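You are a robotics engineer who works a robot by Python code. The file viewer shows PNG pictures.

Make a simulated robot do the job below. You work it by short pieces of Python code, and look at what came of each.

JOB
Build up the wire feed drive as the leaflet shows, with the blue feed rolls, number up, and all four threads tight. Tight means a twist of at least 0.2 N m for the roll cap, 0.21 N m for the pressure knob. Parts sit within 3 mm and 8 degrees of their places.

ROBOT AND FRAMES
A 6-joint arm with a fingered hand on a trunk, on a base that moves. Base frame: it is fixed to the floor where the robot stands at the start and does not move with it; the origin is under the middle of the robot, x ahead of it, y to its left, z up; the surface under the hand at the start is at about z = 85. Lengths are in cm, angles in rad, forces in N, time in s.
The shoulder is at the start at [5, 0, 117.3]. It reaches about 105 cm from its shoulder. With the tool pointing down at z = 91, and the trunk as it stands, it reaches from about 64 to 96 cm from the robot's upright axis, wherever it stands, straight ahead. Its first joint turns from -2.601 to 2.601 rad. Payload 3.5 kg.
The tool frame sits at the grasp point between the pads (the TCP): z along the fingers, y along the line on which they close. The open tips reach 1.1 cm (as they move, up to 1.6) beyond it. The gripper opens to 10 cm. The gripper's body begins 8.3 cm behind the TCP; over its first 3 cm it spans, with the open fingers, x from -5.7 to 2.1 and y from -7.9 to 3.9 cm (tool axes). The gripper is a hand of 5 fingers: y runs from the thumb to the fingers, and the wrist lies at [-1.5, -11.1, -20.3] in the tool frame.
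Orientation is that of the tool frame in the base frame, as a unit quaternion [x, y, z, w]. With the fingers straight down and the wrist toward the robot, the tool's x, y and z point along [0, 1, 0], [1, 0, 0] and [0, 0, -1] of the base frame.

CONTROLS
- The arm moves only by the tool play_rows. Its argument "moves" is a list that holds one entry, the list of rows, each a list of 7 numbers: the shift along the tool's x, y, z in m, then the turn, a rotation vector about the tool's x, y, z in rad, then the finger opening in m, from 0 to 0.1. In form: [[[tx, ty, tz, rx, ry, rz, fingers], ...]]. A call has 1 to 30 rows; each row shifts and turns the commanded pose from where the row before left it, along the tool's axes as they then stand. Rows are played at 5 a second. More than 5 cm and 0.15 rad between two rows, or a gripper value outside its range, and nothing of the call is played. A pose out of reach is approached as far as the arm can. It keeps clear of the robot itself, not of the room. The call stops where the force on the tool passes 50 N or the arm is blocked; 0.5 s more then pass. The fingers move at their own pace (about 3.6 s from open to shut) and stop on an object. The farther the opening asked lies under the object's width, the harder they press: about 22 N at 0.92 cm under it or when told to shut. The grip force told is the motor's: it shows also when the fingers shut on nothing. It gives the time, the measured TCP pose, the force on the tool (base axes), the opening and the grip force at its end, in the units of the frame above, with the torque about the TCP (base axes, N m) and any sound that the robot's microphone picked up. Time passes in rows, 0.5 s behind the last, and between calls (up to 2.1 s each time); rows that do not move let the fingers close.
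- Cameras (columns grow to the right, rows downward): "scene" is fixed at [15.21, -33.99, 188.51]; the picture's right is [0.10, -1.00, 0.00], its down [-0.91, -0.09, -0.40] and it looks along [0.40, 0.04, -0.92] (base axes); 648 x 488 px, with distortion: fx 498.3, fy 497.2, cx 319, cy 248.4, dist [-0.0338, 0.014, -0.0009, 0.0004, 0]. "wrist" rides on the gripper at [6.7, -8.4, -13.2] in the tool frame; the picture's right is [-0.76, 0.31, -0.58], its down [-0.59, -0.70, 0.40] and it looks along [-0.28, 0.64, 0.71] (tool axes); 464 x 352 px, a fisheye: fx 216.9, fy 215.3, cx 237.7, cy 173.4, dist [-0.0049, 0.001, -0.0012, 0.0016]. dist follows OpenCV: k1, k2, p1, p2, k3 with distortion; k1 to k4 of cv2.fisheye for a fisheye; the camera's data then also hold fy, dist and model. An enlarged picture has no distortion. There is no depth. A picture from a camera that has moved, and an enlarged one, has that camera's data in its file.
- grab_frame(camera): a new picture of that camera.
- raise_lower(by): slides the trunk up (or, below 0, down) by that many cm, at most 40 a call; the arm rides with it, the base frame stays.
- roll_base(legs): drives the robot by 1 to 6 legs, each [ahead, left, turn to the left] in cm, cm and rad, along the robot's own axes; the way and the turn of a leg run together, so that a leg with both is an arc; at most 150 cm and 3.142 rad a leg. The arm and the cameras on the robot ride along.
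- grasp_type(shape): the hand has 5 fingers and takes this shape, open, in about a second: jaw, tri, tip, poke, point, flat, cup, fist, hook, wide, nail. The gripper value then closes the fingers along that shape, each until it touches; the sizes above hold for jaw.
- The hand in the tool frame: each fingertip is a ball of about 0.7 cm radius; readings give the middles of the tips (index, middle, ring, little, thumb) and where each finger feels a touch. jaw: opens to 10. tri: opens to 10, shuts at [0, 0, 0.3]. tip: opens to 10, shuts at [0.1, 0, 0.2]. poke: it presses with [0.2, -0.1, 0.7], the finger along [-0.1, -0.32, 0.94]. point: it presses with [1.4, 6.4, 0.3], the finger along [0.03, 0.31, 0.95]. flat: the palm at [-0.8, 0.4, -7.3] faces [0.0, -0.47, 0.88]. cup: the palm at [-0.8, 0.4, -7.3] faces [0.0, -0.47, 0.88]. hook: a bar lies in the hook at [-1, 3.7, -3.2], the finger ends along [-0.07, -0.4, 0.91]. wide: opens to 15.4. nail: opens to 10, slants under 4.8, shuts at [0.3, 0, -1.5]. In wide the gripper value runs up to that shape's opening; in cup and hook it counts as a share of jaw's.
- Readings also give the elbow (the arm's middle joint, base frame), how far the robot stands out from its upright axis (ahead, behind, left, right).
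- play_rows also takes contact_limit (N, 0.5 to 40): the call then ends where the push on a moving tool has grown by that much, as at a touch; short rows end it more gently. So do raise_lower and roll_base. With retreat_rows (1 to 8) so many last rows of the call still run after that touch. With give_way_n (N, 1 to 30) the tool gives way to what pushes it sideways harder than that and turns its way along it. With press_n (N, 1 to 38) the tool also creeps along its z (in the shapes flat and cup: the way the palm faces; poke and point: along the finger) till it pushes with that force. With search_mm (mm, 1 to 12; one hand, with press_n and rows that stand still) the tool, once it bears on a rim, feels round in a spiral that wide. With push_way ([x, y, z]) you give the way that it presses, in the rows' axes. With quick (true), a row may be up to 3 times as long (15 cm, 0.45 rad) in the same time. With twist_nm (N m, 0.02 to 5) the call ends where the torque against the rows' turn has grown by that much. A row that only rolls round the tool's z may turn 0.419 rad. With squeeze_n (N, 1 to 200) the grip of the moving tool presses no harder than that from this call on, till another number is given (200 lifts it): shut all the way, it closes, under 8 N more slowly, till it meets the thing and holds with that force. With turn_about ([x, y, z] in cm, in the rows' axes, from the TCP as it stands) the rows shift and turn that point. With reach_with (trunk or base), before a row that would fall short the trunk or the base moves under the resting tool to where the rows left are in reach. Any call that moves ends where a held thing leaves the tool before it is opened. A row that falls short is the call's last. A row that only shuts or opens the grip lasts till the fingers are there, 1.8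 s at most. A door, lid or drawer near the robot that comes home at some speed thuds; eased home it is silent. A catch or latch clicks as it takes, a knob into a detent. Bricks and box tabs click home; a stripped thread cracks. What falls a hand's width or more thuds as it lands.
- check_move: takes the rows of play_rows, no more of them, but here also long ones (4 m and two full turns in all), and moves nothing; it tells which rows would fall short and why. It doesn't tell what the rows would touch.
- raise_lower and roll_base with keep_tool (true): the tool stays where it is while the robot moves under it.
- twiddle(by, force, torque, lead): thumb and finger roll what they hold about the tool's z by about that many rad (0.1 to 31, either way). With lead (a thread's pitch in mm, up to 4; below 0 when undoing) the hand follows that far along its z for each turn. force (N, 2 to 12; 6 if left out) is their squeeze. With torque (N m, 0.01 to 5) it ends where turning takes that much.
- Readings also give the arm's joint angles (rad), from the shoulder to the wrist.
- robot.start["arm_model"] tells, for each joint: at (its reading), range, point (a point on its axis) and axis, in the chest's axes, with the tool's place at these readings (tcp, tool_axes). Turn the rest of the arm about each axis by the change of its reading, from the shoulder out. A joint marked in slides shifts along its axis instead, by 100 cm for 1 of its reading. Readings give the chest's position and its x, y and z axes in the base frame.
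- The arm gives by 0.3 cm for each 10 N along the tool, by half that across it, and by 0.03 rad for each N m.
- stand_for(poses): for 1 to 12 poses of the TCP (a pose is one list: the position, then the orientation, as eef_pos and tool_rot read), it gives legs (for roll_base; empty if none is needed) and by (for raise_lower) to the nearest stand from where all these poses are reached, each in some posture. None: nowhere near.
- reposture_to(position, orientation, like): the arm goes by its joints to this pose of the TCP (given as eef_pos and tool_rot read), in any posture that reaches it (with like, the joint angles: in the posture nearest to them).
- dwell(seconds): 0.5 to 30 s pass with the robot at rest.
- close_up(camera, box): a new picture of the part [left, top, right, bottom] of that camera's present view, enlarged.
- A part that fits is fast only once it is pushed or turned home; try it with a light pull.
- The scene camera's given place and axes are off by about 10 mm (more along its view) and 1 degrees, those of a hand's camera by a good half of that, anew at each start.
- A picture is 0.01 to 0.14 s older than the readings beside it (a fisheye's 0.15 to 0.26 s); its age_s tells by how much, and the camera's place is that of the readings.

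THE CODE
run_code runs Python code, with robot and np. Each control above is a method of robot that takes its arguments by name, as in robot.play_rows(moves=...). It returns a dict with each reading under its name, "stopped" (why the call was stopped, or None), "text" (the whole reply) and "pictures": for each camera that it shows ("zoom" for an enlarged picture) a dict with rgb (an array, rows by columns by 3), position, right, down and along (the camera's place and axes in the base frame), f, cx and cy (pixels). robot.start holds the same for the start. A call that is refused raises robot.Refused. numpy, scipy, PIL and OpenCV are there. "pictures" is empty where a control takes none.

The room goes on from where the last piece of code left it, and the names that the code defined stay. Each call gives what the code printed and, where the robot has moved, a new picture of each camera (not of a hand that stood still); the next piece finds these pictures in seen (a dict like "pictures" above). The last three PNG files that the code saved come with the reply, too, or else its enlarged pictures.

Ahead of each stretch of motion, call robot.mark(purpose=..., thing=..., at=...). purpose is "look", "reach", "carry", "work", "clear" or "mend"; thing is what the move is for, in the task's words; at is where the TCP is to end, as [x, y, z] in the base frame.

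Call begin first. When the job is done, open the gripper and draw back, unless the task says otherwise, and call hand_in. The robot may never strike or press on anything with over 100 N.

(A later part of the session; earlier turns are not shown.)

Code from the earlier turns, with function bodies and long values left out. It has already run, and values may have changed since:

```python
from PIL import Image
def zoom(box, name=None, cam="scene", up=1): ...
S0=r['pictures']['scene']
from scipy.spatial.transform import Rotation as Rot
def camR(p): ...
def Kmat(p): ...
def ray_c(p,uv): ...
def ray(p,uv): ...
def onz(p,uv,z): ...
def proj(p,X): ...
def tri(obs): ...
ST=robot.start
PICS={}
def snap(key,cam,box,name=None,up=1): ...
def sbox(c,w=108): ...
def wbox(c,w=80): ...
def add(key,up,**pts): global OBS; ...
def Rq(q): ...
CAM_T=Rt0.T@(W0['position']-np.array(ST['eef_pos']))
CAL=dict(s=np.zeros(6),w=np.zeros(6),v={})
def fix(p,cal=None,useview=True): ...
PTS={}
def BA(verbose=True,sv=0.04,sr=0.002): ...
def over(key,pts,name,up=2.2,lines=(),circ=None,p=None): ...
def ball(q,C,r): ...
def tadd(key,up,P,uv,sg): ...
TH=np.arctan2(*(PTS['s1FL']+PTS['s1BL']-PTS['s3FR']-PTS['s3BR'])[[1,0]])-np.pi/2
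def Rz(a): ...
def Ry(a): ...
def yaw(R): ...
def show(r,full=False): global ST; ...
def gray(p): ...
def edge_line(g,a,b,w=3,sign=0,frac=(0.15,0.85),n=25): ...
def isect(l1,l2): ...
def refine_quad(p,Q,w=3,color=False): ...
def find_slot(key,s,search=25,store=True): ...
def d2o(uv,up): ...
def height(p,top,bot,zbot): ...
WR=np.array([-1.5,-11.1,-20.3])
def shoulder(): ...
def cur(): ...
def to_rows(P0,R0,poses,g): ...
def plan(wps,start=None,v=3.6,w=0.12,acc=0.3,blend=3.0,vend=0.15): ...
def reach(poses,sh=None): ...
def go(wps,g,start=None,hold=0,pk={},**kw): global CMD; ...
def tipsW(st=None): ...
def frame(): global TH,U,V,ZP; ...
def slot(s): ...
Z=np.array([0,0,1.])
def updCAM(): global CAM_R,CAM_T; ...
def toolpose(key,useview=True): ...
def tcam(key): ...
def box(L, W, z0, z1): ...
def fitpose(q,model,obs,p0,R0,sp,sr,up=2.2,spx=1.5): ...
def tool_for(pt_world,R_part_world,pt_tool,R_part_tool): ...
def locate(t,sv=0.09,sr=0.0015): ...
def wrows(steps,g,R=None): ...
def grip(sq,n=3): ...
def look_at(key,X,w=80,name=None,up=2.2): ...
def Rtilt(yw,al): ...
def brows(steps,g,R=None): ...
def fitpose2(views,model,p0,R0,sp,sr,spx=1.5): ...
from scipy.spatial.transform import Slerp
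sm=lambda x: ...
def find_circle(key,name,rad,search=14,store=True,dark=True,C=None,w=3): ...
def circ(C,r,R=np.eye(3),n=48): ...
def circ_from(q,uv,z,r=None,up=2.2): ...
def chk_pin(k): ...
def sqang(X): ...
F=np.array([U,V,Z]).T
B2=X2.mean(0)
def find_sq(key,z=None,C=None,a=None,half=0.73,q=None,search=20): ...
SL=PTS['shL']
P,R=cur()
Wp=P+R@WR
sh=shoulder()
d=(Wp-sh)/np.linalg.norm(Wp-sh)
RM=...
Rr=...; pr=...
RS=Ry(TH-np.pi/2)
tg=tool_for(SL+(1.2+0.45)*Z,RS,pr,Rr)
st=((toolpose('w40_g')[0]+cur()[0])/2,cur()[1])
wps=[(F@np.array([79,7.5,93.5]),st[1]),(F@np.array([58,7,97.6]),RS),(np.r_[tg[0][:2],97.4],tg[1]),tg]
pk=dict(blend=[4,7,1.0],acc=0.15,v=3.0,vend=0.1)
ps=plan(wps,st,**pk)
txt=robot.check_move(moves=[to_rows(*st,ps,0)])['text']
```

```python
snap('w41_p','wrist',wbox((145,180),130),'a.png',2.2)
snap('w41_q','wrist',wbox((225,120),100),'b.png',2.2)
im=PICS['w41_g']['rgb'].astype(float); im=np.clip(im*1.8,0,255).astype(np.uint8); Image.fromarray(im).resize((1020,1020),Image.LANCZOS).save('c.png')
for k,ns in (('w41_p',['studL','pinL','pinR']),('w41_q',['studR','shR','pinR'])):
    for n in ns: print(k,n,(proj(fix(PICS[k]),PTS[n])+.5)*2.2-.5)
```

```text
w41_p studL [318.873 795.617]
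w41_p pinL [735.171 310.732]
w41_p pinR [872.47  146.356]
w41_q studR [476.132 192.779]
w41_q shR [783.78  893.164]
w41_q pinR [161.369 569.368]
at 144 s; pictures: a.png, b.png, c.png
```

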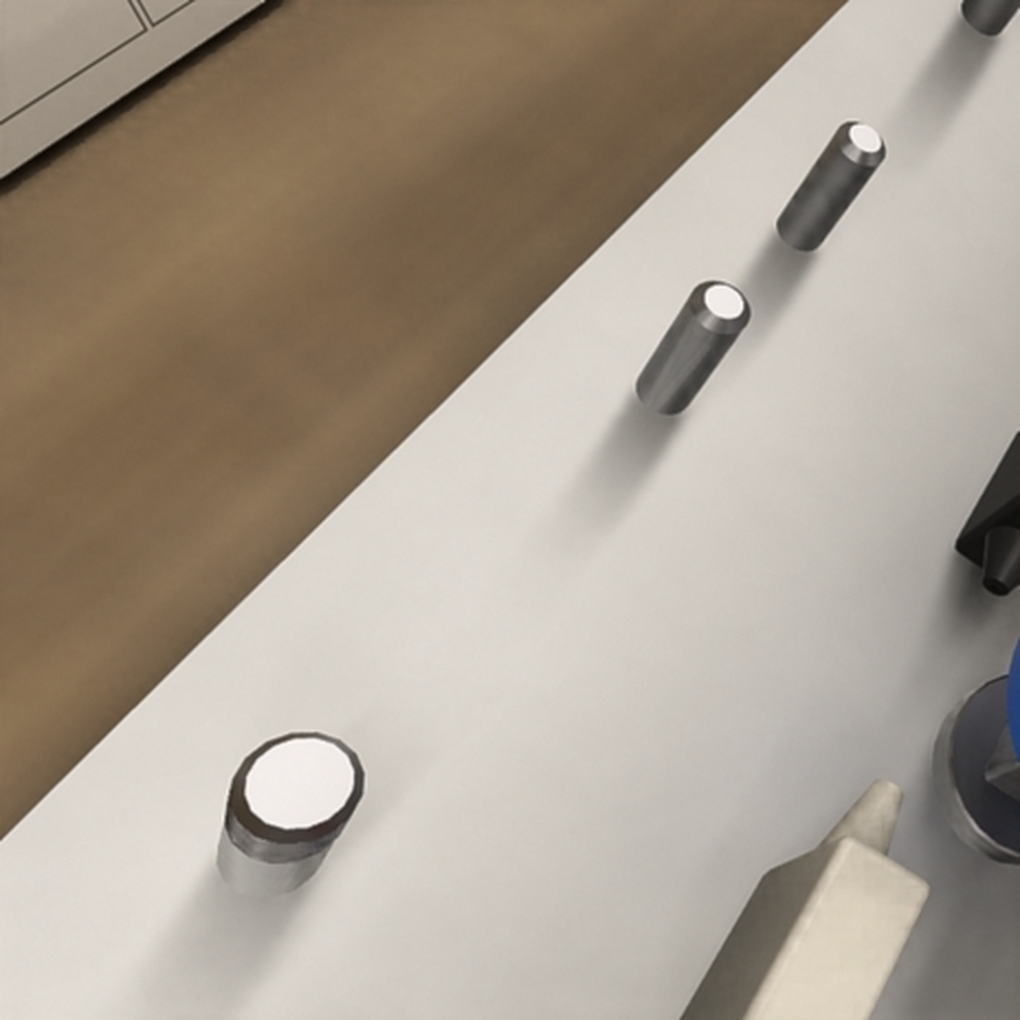

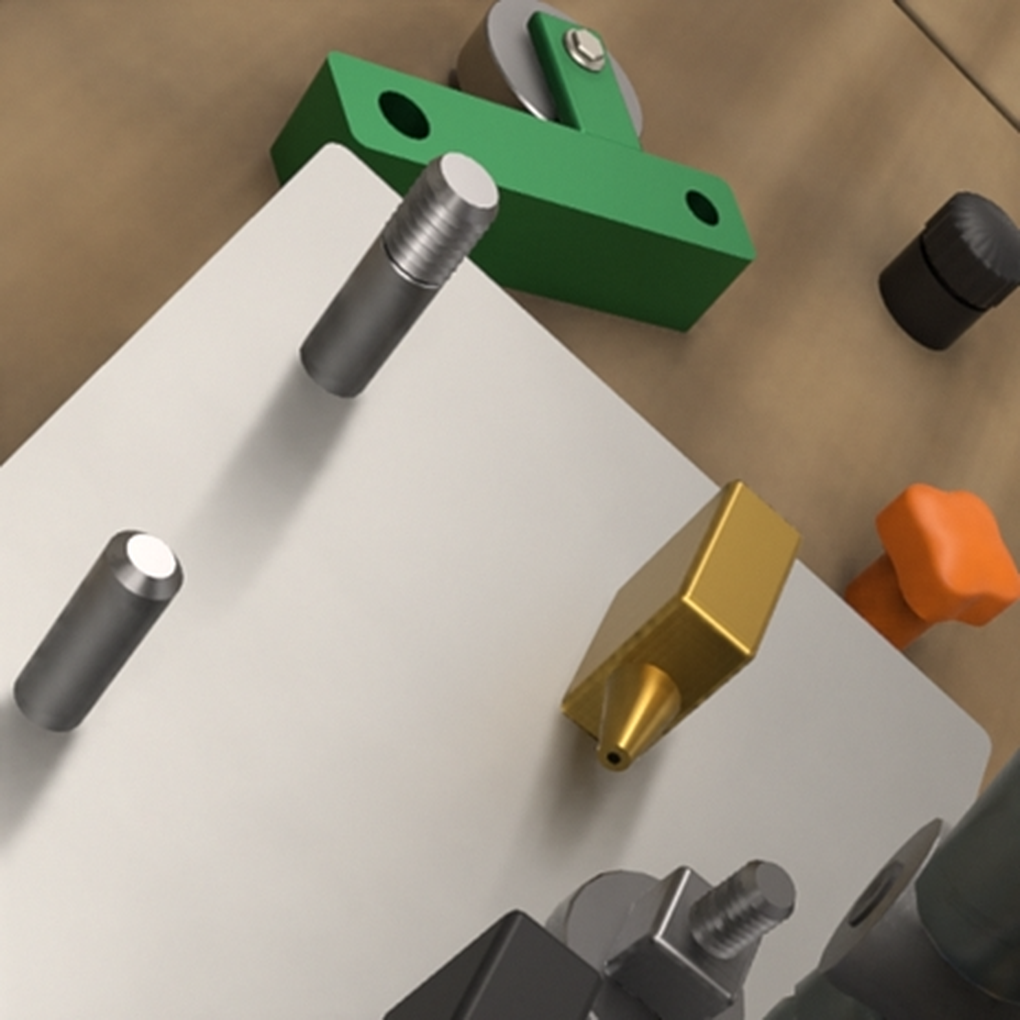

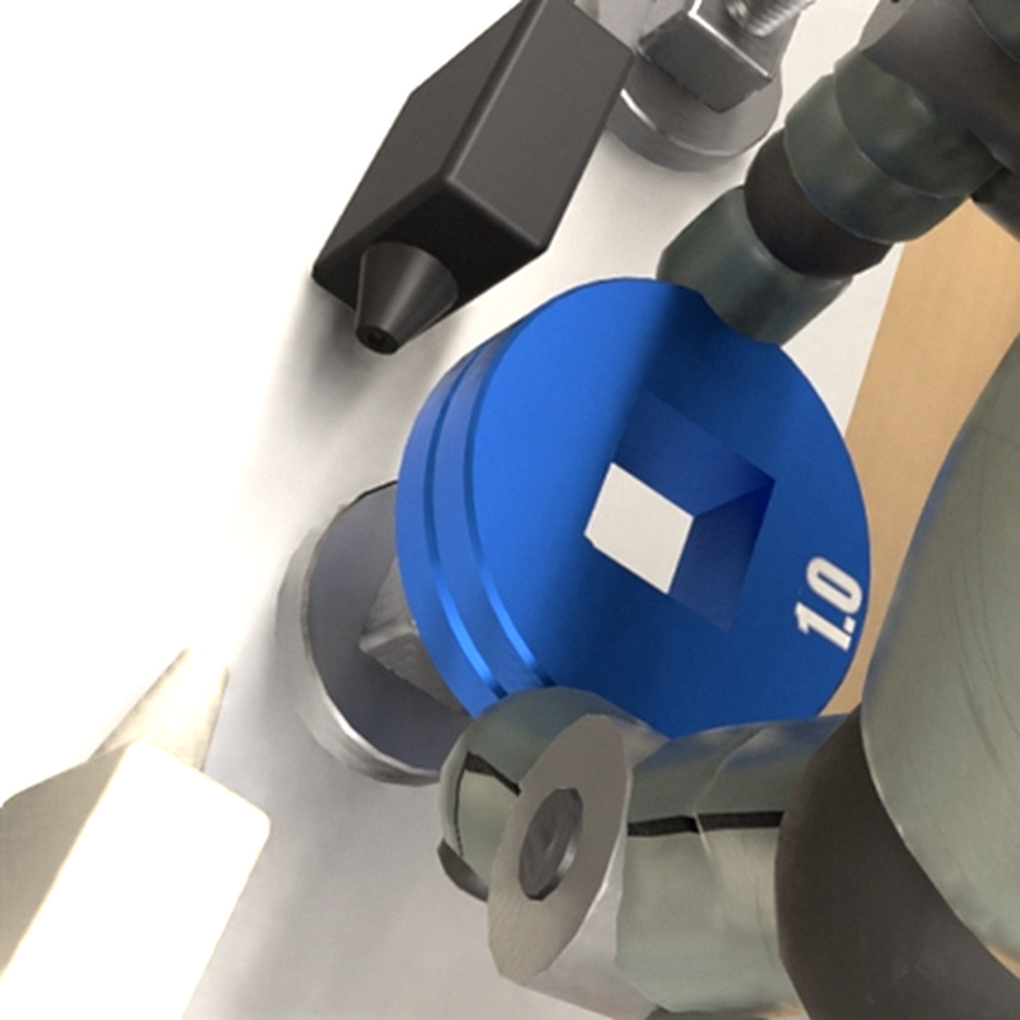

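```python
add('w41_p',2.2,studL=(299,781),pinL=(724,301)); add('w41_q',2.2,pinR=(150,556),studR=(469,180),shR=(773,886),gBig=(405,115),gSm=(702,208))
BA(sv=0.09,verbose=False); frame(); updCAM(); F=np.array([U,V,Z]).T; print(CAL['w'],CAL['v'][ST['time_s']])
for n in ['shL','shR','pinL','pinR','studL','studR']: print(n,(PTS[n]-slot('s2'))@F)
SL=PTS['shL']; SR=PTS['shR']
pr,Rr=fitpose(tcam('w41_g'),RM,dict(BL=(643,388),BR=(775,480),FR=(729,632),FL=(584,535),bBR=(693,517)),np.array([0,-0.3,-0.03]),np.eye(3),[.3,.3,.02],0.05)
P,R=toolpose('w41_g'); rb=pr+Rr@[0,0,1.2]; print('roll bottom - shaft top',(P+R@rb-SL)@F,Rot.from_matrix(R@Rr@Ry(TH-np.pi/2).T).as_rotvec()@F)
Rr_use=Rot.from_rotvec(Rot.from_matrix(Rr).as_rotvec()*[.5,.5,1]).as_matrix()
SQ=np.r_[SL[:2],ZP+1.6]
tg=tool_for(SQ+0.25*Z,Ry(TH-np.pi/2),rb,Rr_use)
r=go([(np.r_[tg[0][:2],P[2]-0.15],tg[1]),tg],0.0,start=(P,R),pk=dict(v=0.4,w=0.03,blend=0.15),hold=2,contact_limit=2.5)
def loc_plate(k,names=('studL','pinL','pinR','studR')):
    rad=dict(studL=0.4,studR=0.4,pinL=0.25,pinR=0.25,shL=0.3,shR=0.3)
    for n in names:
        look_at(k+'_'+n,PTS[n],50); find_circle(k+'_'+n,n,rad[n],22,dark=False,w=2)
    locate(ST['time_s'])
snap('w42_g','wrist',wbox((228,210),80),'a.png',2.2); loc_plate('w42')
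P,R=toolpose('w42_g'); print('roll bottom - square top',(P+R@rb-SQ)@F,Rot.from_matrix(R@Rr@Ry(TH-np.pi/2).T).as_rotvec()@F)
sqr=np.array([RM[k] for k in('BL','BR','FR','FL','BL')])
over('w42_g',[],'a.png',lines=[P+(pr+sqr@Rr.T)@R.T,circ(SL,0.3)])
```

```text
TH -14.914486809983392 ZP 91.50282421886405
CAM_T [  6.712  -8.495 -13.234] [0.092 0.085 0.092] 42
[-0.135  0.493  0.365 -0.002  0.004  0.007] [-0.105  0.016 -0.005  0.001  0.001  0.003]
shL [-1.996  3.998  2.877]
shR [-2.    -3.977  2.876]
pinL [5.452 2.006 2.664]
pinR [ 5.469 -1.969  2.665]
studL [5.445 9.505 3.442]
studR [ 5.477 -9.477  3.445]
fit px [-0.3 -1.2  0.7 -0.  -0.4  0.1  0.2  0.6 -0.2  0.5] d [-0.043 -0.09   0.001  0.     0.    -0.009]
roll bottom - shaft top [-0.044 -0.027  0.466] [0.001 0.01  0.018]
n=10 wrist dist 49.9..50.0 (48..81) bend 1.32..1.34
time_s: 145.8
eef_pos: [43.39, -26.15, 94.67]
tool_rot: [0.991, -0.137, -0.001, -0.002]
wrist_force: [0.9, 0.3, -1.0]
mean force: [-0.12, 0.06, -0.67]
wrist_torque: [-0.01, 0.01, 0.0]
grip_width: 3.15
grip_force: 7.3
fingertips: [[0.01, 2.28, 0.45], [-0.82, -1.49, -4.85], [-2.25, -2.03, -5.56], [-3.24, -1.63, -6.27], [0.05, -2.87, 0.33]]
touch: [[-0.08, 1.65, 0.44], -, -, -, [0.02, -2.23, 0.34]]
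joint angles: [0.625, 1.527, 0.0, 0.021, -0.618, -1.326, 1.309]
joints allow a turn about the tool's z of: [1.222, -0.175]
robot x, y, heading: [-0.65, 14.43, -0.008]
chest position: [-0.59, 14.41, 117.27]
err [ 0.148 -0.002  0.146] [ 0.004  0.001 -0.006]
w42_studL studL score 40 shift [  5.734 -13.229] dr -0.7
w42_pinL pinL score 40 shift [ 2.18  -7.753] dr -0.1
w42_pinR pinR score 39 shift [ 2.779 -6.324] dr -0.1
w42_studR studR score 39 shift [ 1.74  -3.894] dr -0.2
view 145.8 [ 0.     0.102  0.004  0.    -0.     0.001] cost 1.1 4
roll bottom - square top [0.022 0.092 0.395] [ 0.004  0.001 -0.004]
at 146 s; pictures: scene, wrist, a.png
```

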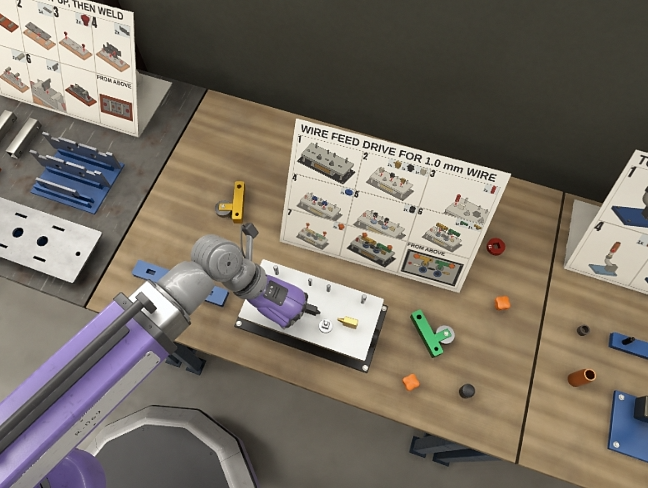

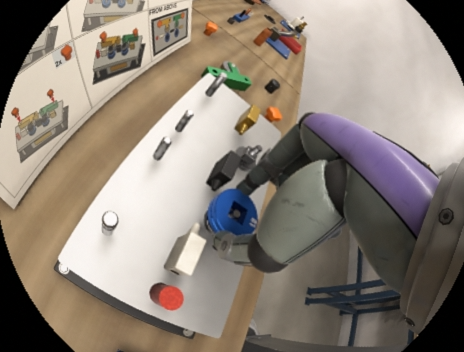

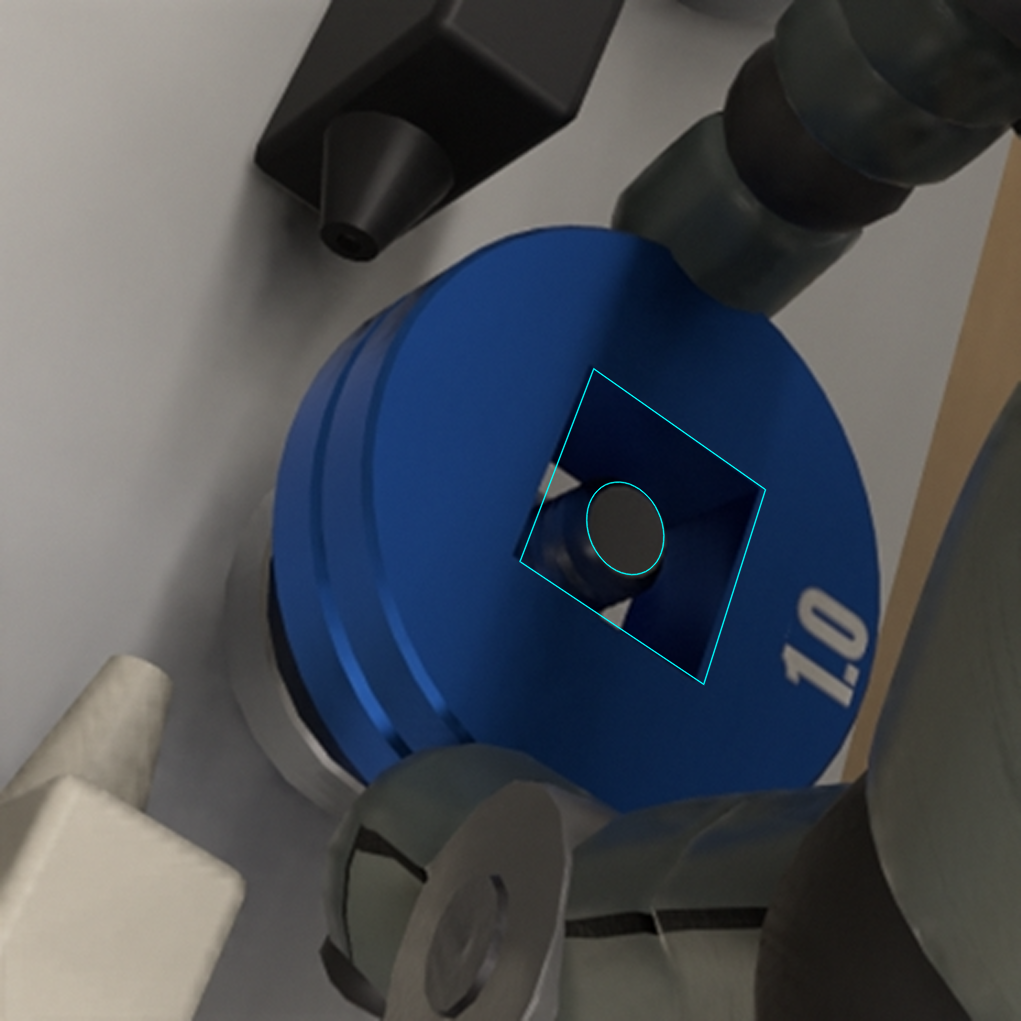

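```python
robot.mark(purpose="work",thing="first blue feed roll",at=[SL[0],SL[1],93.3])
rows=wrows([(-0.06,-0.08,-0.1),(0,0,-0.1),(0,0,-0.1),(0,0,-0.1),(0,0,-0.1),(0,0,-0.15)]+[(0,0,-0.2)]*3+[(0,0,-0.1)]*3+[(0,0,0)]*2,0)
r=show(robot.play_rows(moves=[rows],contact_limit=3))
snap('w43_g','wrist',wbox((228,210),80),'a.png',2.2); loc_plate('w43')
P,R=toolpose('w43_g'); print('roll bottom - square top',(P+R@rb-SQ)@F)
over('w43_g',[],'a.png',lines=[P+(pr+sqr@Rr.T)@R.T,circ(SL,0.3)])
```

```text
time_s: 148.8
eef_pos: [43.38, -26.3, 93.41]
tool_rot: [0.991, -0.137, -0.001, -0.002]
wrist_force: [1.3, 0.9, -0.6]
wrist_torque: [-0.02, 0.01, -0.02]
grip_width: 3.21
grip_force: 6.9
fingertips: [[-0.06, 2.1, 0.4], [-0.82, -1.49, -4.85], [-2.25, -2.03, -5.56], [-3.24, -1.63, -6.27], [0.05, -2.87, 0.33]]
touch: [[-0.01, 1.68, 0.37], -, -, -, [0.03, -2.31, 0.31]]
joint angles: [0.628, 1.499, 0.0, 0.023, -0.621, -1.304, 1.323]
joints allow a turn about the tool's z of: [1.222, -0.175]
robot x, y, heading: [-0.65, 14.43, -0.008]
chest position: [-0.6, 14.42, 117.27]
stopped in row 13: the force on the tool changed by as much as was asked; the commanded pose now lies on the row's line, as far along as the tool got
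w43_studL studL score 40 shift [-15.631 -13.751] dr -0.1
w43_pinL pinL score 40 shift [-15.205 -11.108] dr 0.0
w43_pinR pinR score 38 shift [-10.772  -9.27 ] dr -0.0
w43_studR studR score 39 shift [-7.042 -6.48 ] dr -0.0
view 148.8 [-0.131  0.066  0.027  0.    -0.     0.001] cost 1.8 4
roll bottom - square top [-0.031 -0.022 -0.972]
at 149 s; pictures: scene, wrist, a.png
```

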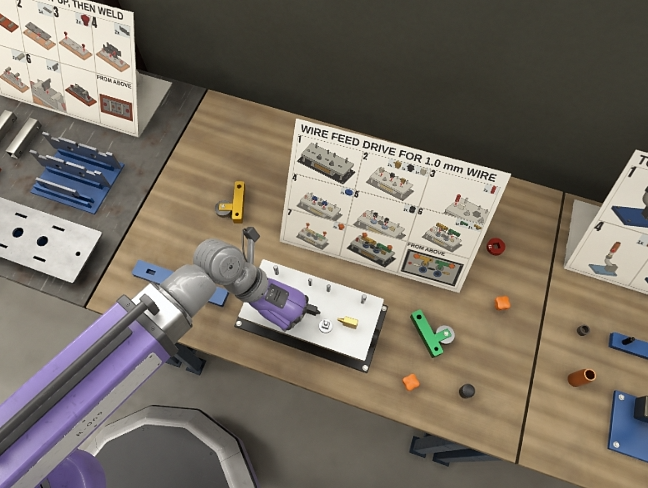

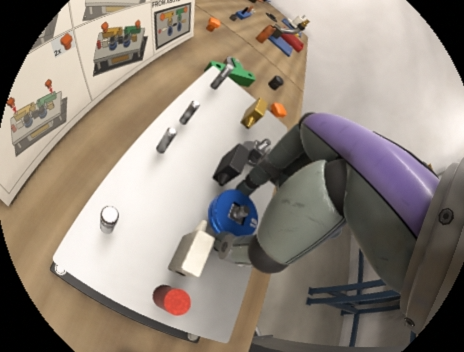

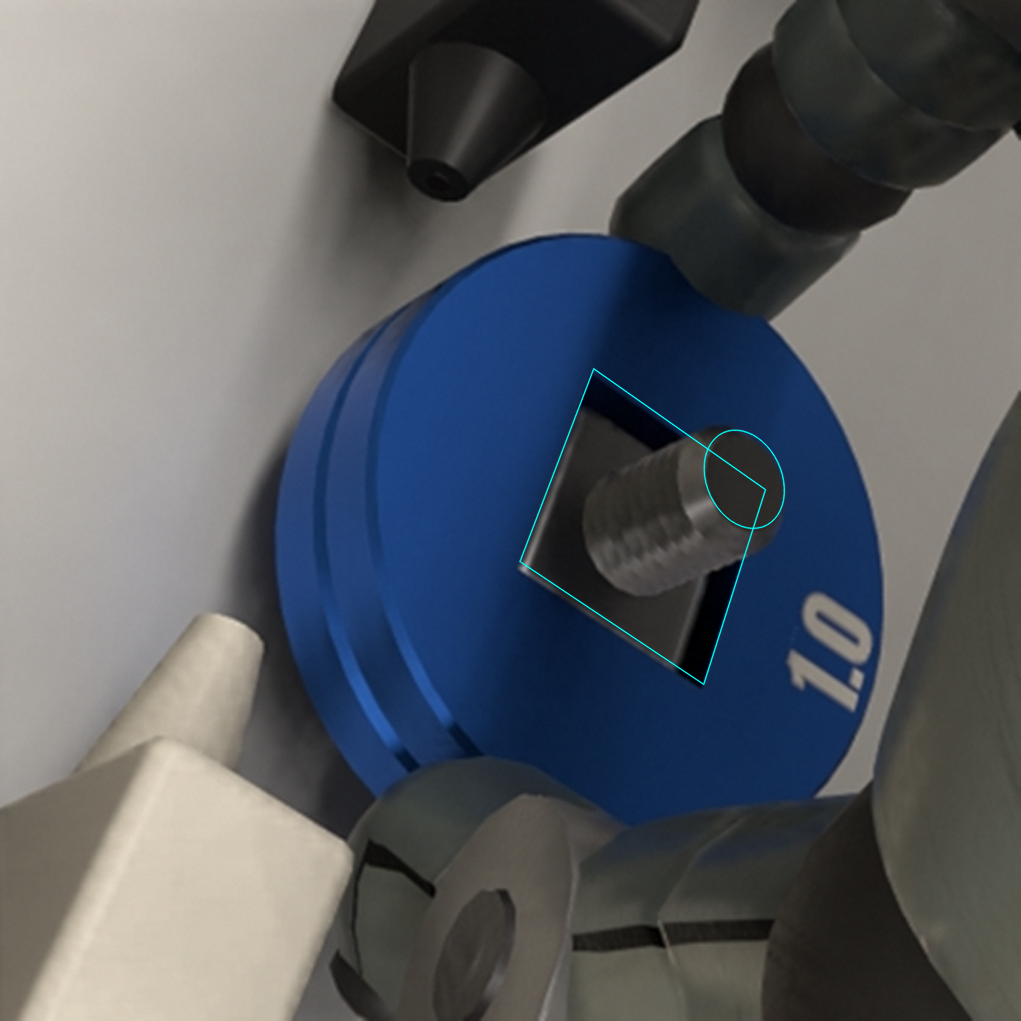

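```python
# second roll from three views
for k in('w38_b2','w39_b2','w40_b2'):
    Q=find_sq(k,C=B2,a=-0.28,search=15); X=onz(fix(PICS[k]),Q,PTS['b1BL'][2]); print(X.mean(0),X.mean(0)@F,sqang(X))
# leaflet's left edge as the meeting line of view planes
def plane(q,a,b): n=np.cross(ray(q,a)[0],ray(q,b)[0]); n/=np.linalg.norm(n); return n,n@q['position']
pl=[plane(fix(PICS['s40_arm']),d2o((1025,190),1.7),d2o((939,828),1.7)),plane(fix(PICS['w36_far']),d2o((1019,658),2.2),d2o((735,1019),2.2)),plane(fix(PICS['w5_far']),d2o((1019,347),2.2),d2o((845,528),2.2)),plane(fix(PICS['w38_leaf']),d2o((1019,638),2.2),d2o((592,940),2.2))]
def edge_at(z):
    A=np.array([n[:2] for n,_ in pl]); b=np.array([d-n[2]*z for n,d in pl]); s=np.linalg.lstsq(A,b,rcond=None)[0]; print(z,np.r_[s,z]@F,A@s-b); return np.r_[s,z]
E0,E1=edge_at(90),edge_at(110)
q=fix(PICS['s40_arm']); d=ray(q,d2o((1025,190),1.7))[0]
t=np.linalg.lstsq(np.c_[d,-(E1-E0)],E0-q['position'],rcond=None)[0]; TL=E0+(E1-E0)*t[1]; print('top left',TL@F)
q=fix(PICS['w38_leaf']); print('gusset feet',onz(q,d2o([(106,867),(184,744),(37,941),(192,713)],2.2),85.3)@F)
def seg_pts(a,b,n=80): return np.linspace(a,b,n)
BLb=E0+(E1-E0)*(85-90)/20; across=F@np.array([1.8,-41.6,0])
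board=np.vstack([seg_pts(BLb+across*s,TL+across*s,60) for s in np.linspace(0,1,42)])
g0=F@np.array([84.3,-14.4,85.3]); g1=F@np.array([76.5,-14.6,104]); 
OB=np.vstack([board,seg_pts(g0,g1),seg_pts(g0+across*.5,g1+across*.5)])
def boxd(X,lo,hi): return np.linalg.norm(np.maximum(np.maximum(lo-X,X-hi),0),axis=1)
def capd(X,a,b,r):
    t=np.clip((X-a)@(b-a)/max((b-a)@(b-a),1e-9),0,1); return np.linalg.norm(X-a-np.outer(t,b-a),axis=1)-r
def clear(P,R,sh,X=OB):
    Wp=P+R@WR; d=Wp-sh; L=np.linalg.norm(d); d/=L; s=np.cross(Z,d); s/=np.linalg.norm(s); B=np.array([d,s,np.cross(d,s)]).T
    la=R@np.array([0,.6016,.7988])
    return dict(L=L,boom=boxd((X-sh)@B,np.array([0,-3.8,-3.8]),np.array([L-9,3.8,3.8])).min(),fore=capd(X,Wp-9*d,Wp,4.1).min(),wrist=capd(X,Wp,Wp,5.4).min(),
      flange=capd(X,Wp,Wp+13*la,3.9).min(),hand=boxd((X-P)@R,np.array([-5.8,-5.5,-10]),np.array([2.4,5.5,1.1])).min(),cam=capd(X,P+R@CAM_T,P+R@CAM_T,2.8).min(),camz=(P+R@CAM_T)[2]-85)
B2=np.array([82.36,-44.62,86.2])
for psi in(-20,-24,-28):
  for al in(52,55):
    R=Rtilt(TH+np.radians(psi),np.radians(al)); P=B2-R@np.array([0.05,0,0.4]); P[2]=85.95; Wp=(P+R@WR)@F
    vs=Wp[1]+np.sqrt(80.3**2-(Wp[0]-11.4)**2); sh=F@np.array([11.4,vs,98])
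    print(psi,al,Wp,'shoulder v %.1f'%vs,{k:round(float(v),1) for k,v in clear(P,R,sh).items()})
```

```text
w38_b2 square [64.2 -1.  -1. ]
[ 82.367 -44.671  86.188] [ 91.089 -21.967  86.188] (np.float64(-0.2699237082099448), array([1.455, 1.464, 1.455, 1.464]))
w39_b2 square [66.7  2.  -3. ]
[ 82.344 -44.824  86.188] [ 91.106 -22.121  86.188] (np.float64(-0.27050131266349003), array([1.467, 1.474, 1.467, 1.475]))
w40_b2 square [70.7  2.  -5. ]
[ 82.358 -44.878  86.188] [ 91.134 -22.169  86.188] (np.float64(-0.2714674775730291), array([1.461, 1.476, 1.465, 1.477]))
90 [68.276 -4.682 90.   ] [-0.083  0.     0.053 -0.055]
110 [ 79.88   -4.087 110.   ] [ 0.067 -0.063  0.014  0.027]
top left [ 80.619  -4.049 111.273]
gusset feet [[ 83.912 -12.716  85.3  ]
 [ 84.775 -37.747  85.3  ]
 [ 84.538  -3.97   85.3  ]
 [ 86.192 -46.185  85.3  ]]
-20 52 [85.892 -3.691 99.63 ] shoulder v 26.3 {'L': 80.3, 'boom': 0.5, 'fore': 1.1, 'wrist': 5.0, 'flange': 4.8, 'hand': 3.5, 'cam': 7.8, 'camz': 3.8}
-20 55 [86.134 -3.024 98.822] shoulder v 26.4 {'L': 80.3, 'boom': 1.2, 'fore': 1.9, 'wrist': 5.7, 'flange': 4.8, 'hand': 3.5, 'cam': 7.8, 'camz': 3.0}
-24 52 [87.176 -3.375 99.63 ] shoulder v 23.2 {'L': 80.3, 'boom': 0.8, 'fore': 1.7, 'wrist': 6.1, 'flange': 5.3, 'hand': 3.8, 'cam': 8.4, 'camz': 3.8}
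-24 55 [87.464 -2.726 98.822] shoulder v 23.0 {'L': 80.3, 'boom': 1.5, 'fore': 2.5, 'wrist': 6.9, 'flange': 5.4, 'hand': 3.8, 'cam': 8.4, 'camz': 3.0}
-28 52 [88.479 -3.148 99.63 ] shoulder v 19.4 {'L': 80.3, 'boom': 0.8, 'fore': 2.3, 'wrist': 7.3, 'flange': 5.8, 'hand': 4.0, 'cam': 9.1, 'camz': 3.8}
-28 55 [88.812 -2.521 98.822] shoulder v 18.8 {'L': 80.3, 'boom': 1.4, 'fore': 3.1, 'wrist': 8.0, 'flange': 5.9, 'hand': 4.0, 'cam': 9.1, 'camz': 3.0}
at 149 s; pictures: none, as the robot has not moved
```

```python
B2=np.array([82.36,-44.76,86.19]); a2=-0.2705
R2=Rtilt(TH+np.radians(-23),np.radians(56)); P2=B2-R2@np.array([0.05,0,0.4]); P2[2]=85.95
Wp=(P2+R2@WR)@F; vs=Wp[1]+np.sqrt(80.2**2-(Wp[0]-11.3)**2); shT=F@np.array([11.3,vs,117.3]); print(Wp,vs,clear(P2,R2,np.r_[shT[:2],98]))
h=ST['robot x, y, heading'][2]; d=Rz(h).T@(shT-shoulder()); print(d,'base centre u',(np.r_[ST['robot x, y, heading'][:2],0]+shT-shoulder())@F)
st=toolpose('w43_g')
robot.mark(purpose="clear",thing="first blue feed roll",at=list(st[0]+5*Z))
r=robot.play_rows(moves=[[[0,0,0,0,0,0,0.054]]]); print(r['grip_width'],r['time_s'],r['stopped'],r['fingertips'])
r=go([(np.r_[st[0][:2],98.0],st[1])],5.4,start=st,pk=dict(v=2.0,acc=0.3))
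robot.mark(purpose="reach",thing="second blue feed roll",at=list(P2))
r=show(robot.roll_base(legs=[[float(d[0]),float(d[1]),0]]),True)
print('shoulder',shoulder()@F,cur()[0]@F,clear(P2,R2,np.r_[shoulder()[:2],98]))
snap('s44','scene',sbox((290,308),80),'a.png',1.5)
```

```text
[87.255 -2.718 98.545] 23.028999314191505 {'L': np.float64(80.20185292644996), 'boom': np.float64(1.5032963766259733), 'fore': np.float64(2.487954996950795), 'wrist': np.float64(6.823270314451625), 'flange': np.float64(5.25456054685618), 'hand': np.float64(3.7790737087618536), 'cam': np.float64(8.14949720413744), 'camz': np.float64(2.786043146326776)}
[12.367  5.038  0.032] base centre u [ 6.375 21.742  0.032]
5.73 150.6 None [[-0.01, 3.36, 0.44], [-0.77, -1.26, -3.46], [-2.31, -1.77, -4.32], [-3.26, -1.59, -4.92], [-0.02, -3.46, 0.3]]
n=6 wrist dist 50.0..50.1 (48..81) bend 1.31..1.38
time_s: 152.2
eef_pos: [43.23, -26.31, 98.01]
tool_rot: [0.991, -0.137, -0.001, -0.003]
wrist_force: [-0.4, -0.4, 0.2]
wrist_torque: [0.02, 0.02, -0.02]
grip_width: 5.75
grip_force: 0.0
fingertips: [[-0.01, 3.36, 0.44], [-0.77, -1.17, -3.19], [-2.29, -1.77, -4.16], [-3.27, -1.6, -4.97], [-0.02, -3.46, 0.3]]
joint angles: [0.63, 1.593, 0.0, 0.021, -0.607, -1.379, 1.265]
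joints allow a turn about the tool's z of: [1.047, -0.175]
robot x, y, heading: [-0.65, 14.43, -0.008]
chest position: [-0.6, 14.41, 117.27]
err [ 0.025 -0.144  0.01 ] [ 0.002  0.002 -0.001]
time_s: 153.6
eef_pos: [55.3, -21.26, 98.08]
tool_rot: [0.99, -0.138, 0.0, -0.003]
wrist_force: [-0.7, 0.7, 0.3]
wrist_torque: [-0.01, -0.01, 0.0]
grip_width: 5.75
grip_force: 0.2
shape: tip
fingertips: [[-0.01, 3.36, 0.44], [-0.77, -1.17, -3.19], [-2.29, -1.77, -4.16], [-3.27, -1.6, -4.97], [-0.02, -3.46, 0.3]]
joint angles: [0.632, 1.593, 0.0, 0.021, -0.607, -1.379, 1.265]
elbow: [48.88, -4.34, 118.26]
trunk travel left (down, up): [-66.8, 4.2]
robot x, y, heading: [11.33, 19.68, -0.003]
stands out: [55.0, 33.1, 31.0, 44.9]
chest position: [11.45, 19.45, 117.27]
chest axes: [[1.0, -0.0037, 0.0004], [0.0037, 1.0, 0.0004], [-0.0004, -0.0004, 1.0]]
shoulder [ 10.933  23.021 117.272] [58.909 -6.311 98.08 ] {'L': np.float64(80.54664030609132), 'boom': np.float64(1.4866982734209853), 'fore': np.float64(2.4759766256727387), 'wrist': np.float64(6.823270314451625), 'flange': np.float64(5.25456054685618), 'hand': np.float64(3.7790737087618536), 'cam': np.float64(8.14949720413744), 'camz': np.float64(2.786043146326776)}
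at 154 s; pictures: scene, wrist, a.png
```

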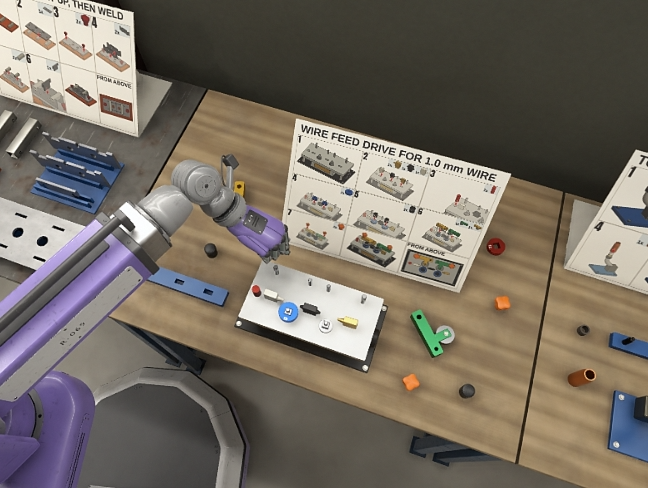

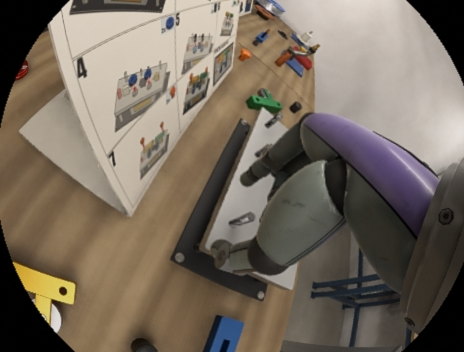

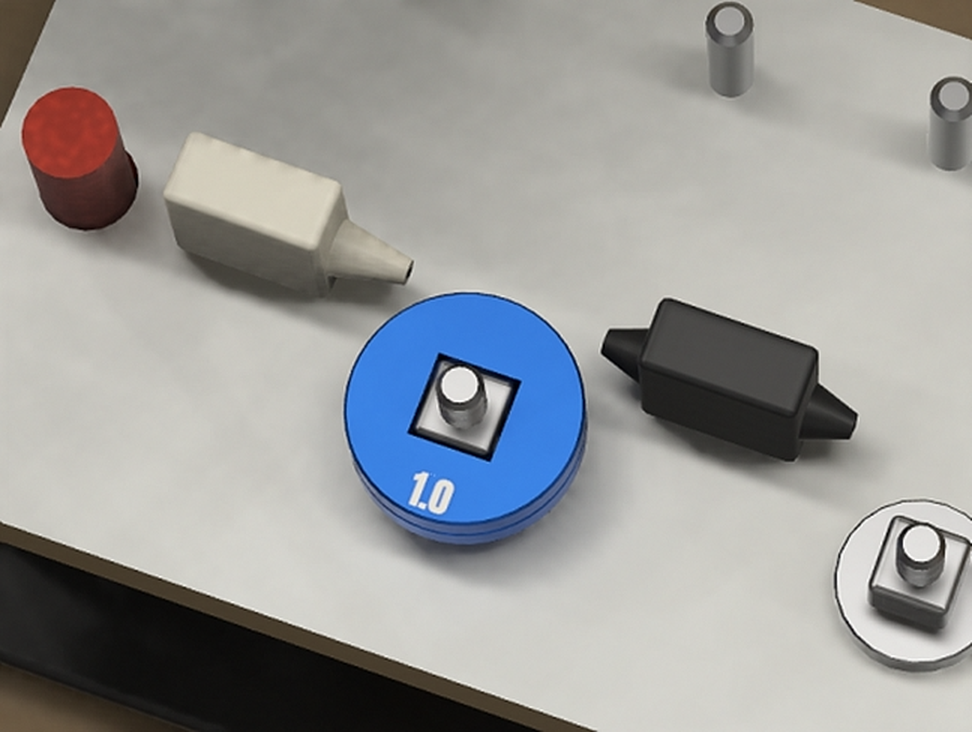

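```python
print('pin top offset',(onz(fix(PICS['s44']),d2o((71,133),1.5),ZP+2.55)-PTS['hole'])@F)
snap('w44_e','wrist',wbox((100,130),180)); over('w44_e',[],'a.png',lines=[np.array([BLb,BLb+(TL-BLb)*0.75])])
st=cur(); sh=shoulder()
DROP=19.0
PS=F@np.array([89.5,1.0,88.8+DROP])
Rm=Slerp([0,1],Rot.from_matrix([st[1],R2]))(0.4).as_matrix()
wps=[(F@np.array([66,6,102]),Rm),(PS,R2)]
pk=dict(blend=[9],acc=0.2,v=3.4,w=0.12)
ps=plan(wps,st,**pk)
cl=[clear(P,R,sh) for P,R in ps]; print({k:round(min(c[k] for c in cl),1) for k in cl[0]},reach(ps))
print(robot.check_move(moves=[to_rows(*st,ps,5.6)])['text'])
sh2=sh-DROP*Z
ps2=plan([(P2+2.85*Z,R2),(P2+1.7*Z,R2)],(PS-DROP*Z,R2),blend=1.0,v=2.2,acc=0.2)
cl=[clear(P,R,sh2) for P,R in ps2]; print({k:round(min(c[k] for c in cl),1) for k in cl[0]},reach(ps2,sh2))
cl=[clear(PS-z*Z,R2,sh-z*Z) for z in np.linspace(0,DROP,10)]; print({k:round(min(c[k] for c in cl),1) for k in cl[0]})
print('wrist at staging',(PS+R2@WR)@F,'cam',(PS+R2@CAM_T)@F)
q=fix(dict(S0,cam='scene')); print('neighbour leaflet corner',onz(q,(139,136),85.3)@F,'neighbour fixture',onz(q,[(123,165),(96,212)],85.5)@F,'plate',onz(q,[(102,232),(74,283)],91)@F)
```

```text
pin top offset [ 0.005 -0.001  2.551]
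{'L': np.float64(50.3), 'boom': np.float64(21.6), 'fore': np.float64(21.0), 'wrist': np.float64(19.7), 'flange': np.float64(10.3), 'hand': np.float64(0.8), 'cam': np.float64(11.6), 'camz': np.float64(24.5)} n=18 wrist dist 50.3..74.7 (48..81) bend 1.26..1.50
every row is in reach
fingertips at the last pose, as now bent (base frame): [[89.4, -24.4, 107.5], [87.3, -19.6, 110.2], [86.9, -19.3, 111.9], [87.0, -19.3, 113.2], [84.0, -20.1, 107.6]]
{'L': np.float64(74.8), 'boom': np.float64(1.1), 'fore': np.float64(1.8), 'wrist': np.float64(5.5), 'flange': np.float64(5.9), 'hand': np.float64(1.9), 'cam': np.float64(8.5), 'camz': np.float64(4.5)} n=16 wrist dist 74.8..80.6 (48..81) bend 1.00..1.25
{'L': np.float64(74.7), 'boom': np.float64(20.8), 'fore': np.float64(20.2), 'wrist': np.float64(19.2), 'flange': np.float64(11.9), 'hand': np.float64(4.1), 'cam': np.float64(20.2), 'camz': np.float64(5.6)}
wrist at staging [ 85.53   20.057 120.395] cam [ 87.434  17.873 109.636]
neighbour leaflet corner [81.15 39.78 85.3 ] neighbour fixture [[71.895 39.271 85.5  ]
 [58.023 38.971 85.5  ]] plate [[52.222 31.642 91.   ]
 [39.652 31.312 91.   ]]
at 154 s; pictures: scene, wrist, a.png
```

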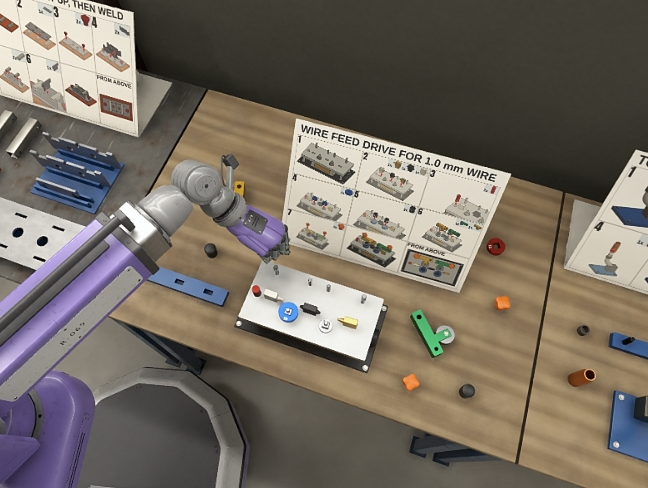

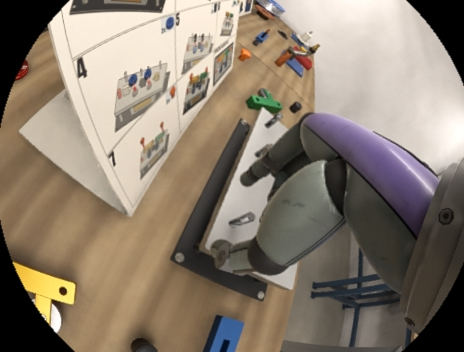

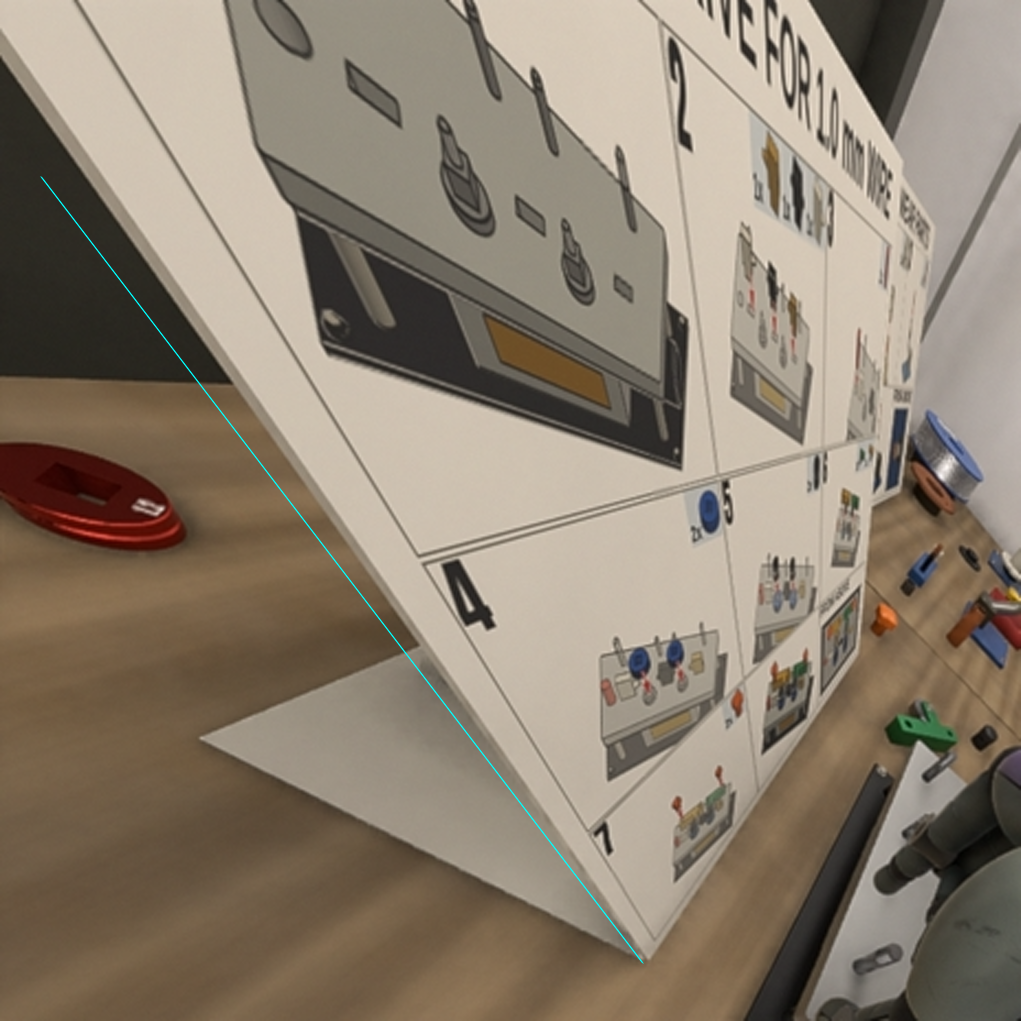

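```python
pl.append(plane(fix(PICS['w44_e']),d2o((0,45),2.2),d2o((643,955),2.2)))
E0,E1=edge_at(90),edge_at(110); TL=E0+(E1-E0)*(111.4-90)/20; BLb=E0+(E1-E0)*(85-90)/20
board=np.vstack([seg_pts(BLb+across*s,TL+across*s,60) for s in np.linspace(0,1,42)])
g0=F@np.array([84.0,-12.7,85.3]); g1=F@np.array([76.5,-13,104]); OB=np.vstack([board,seg_pts(g0,g1),seg_pts(g0+across*.6,g1+across*.6)])
PS=F@np.array([89.5,3.5,88.6+DROP])
wps=[(F@np.array([66,9.5,102]),Rm),(PS,R2)]
ps=plan(wps,st,**pk)
cl=[clear(P,R,sh,OB) for P,R in ps]; print({k:round(min(c[k] for c in cl),1) for k in cl[0]},reach(ps))
r=go(wps,5.6,start=st,pk=pk)
if not r['stopped']:
    r=show(robot.raise_lower(by=-DROP),True)
    look_at('w45_b2',B2,60,'a.png')
```

```text
90 [68.148 -4.745 90.   ] [-0.113 -0.078 -0.05  -0.109  0.191]
110 [ 79.657  -4.198 110.   ] [ 0.015 -0.199 -0.165 -0.067  0.332]
{'L': np.float64(50.2), 'boom': np.float64(23.7), 'fore': np.float64(20.9), 'wrist': np.float64(19.6), 'flange': np.float64(13.2), 'hand': np.float64(3.6), 'cam': np.float64(11.6), 'camz': np.float64(24.4)} n=18 wrist dist 50.2..74.7 (48..81) bend 1.28..1.55
n=18 wrist dist 50.2..74.7 (48..81) bend 1.28..1.55
time_s: 157.8
eef_pos: [87.66, -19.49, 107.48]
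tool_rot: [0.791, 0.388, -0.424, 0.209]
wrist_force: [-0.2, 0.6, -0.7]
wrist_torque: [0.01, -0.02, 0.04]
grip_width: 5.75
grip_force: 0.1
fingertips: [[0.0, 3.6, 0.43], [-0.77, -1.17, -3.19], [-2.29, -1.77, -4.16], [-3.27, -1.6, -4.97], [-0.03, -3.59, 0.3]]
joint angles: [0.262, 1.607, 0.0, 0.265, -1.079, -1.281, 0.194]
joints allow a turn about the tool's z of: [1.047, -1.222]
robot x, y, heading: [11.33, 19.68, -0.003]
chest position: [11.79, 19.46, 117.27]
err [ 0.274  0.163 -0.12 ] [-0.007  0.003  0.004]
time_s: 160.9
eef_pos: [87.62, -19.51, 88.36]
tool_rot: [0.792, 0.387, -0.424, 0.208]
wrist_force: [-0.3, 0.3, 0.2]
wrist_torque: [0.05, 0.01, 0.02]
grip_width: 5.75
grip_force: 0.0
shape: tip
fingertips: [[0.0, 3.6, 0.43], [-0.77, -1.17, -3.19], [-2.29, -1.77, -4.16], [-3.27, -1.6, -4.97], [-0.03, -3.59, 0.3]]
joint angles: [0.262, 1.609, 0.0, 0.265, -1.079, -1.281, 0.192]
elbow: [78.76, 2.46, 100.64]
trunk travel left (down, up): [-47.8, 23.2]
robot x, y, heading: [11.33, 19.68, -0.003]
stands out: [84.0, 33.1, 31.0, 42.3]
chest position: [11.8, 19.52, 98.33]
chest axes: [[1.0, -0.0037, -0.0011], [0.0037, 1.0, -0.0001], [0.0011, 0.0001, 1.0]]
at 161 s; pictures: scene, wrist, a.png
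```

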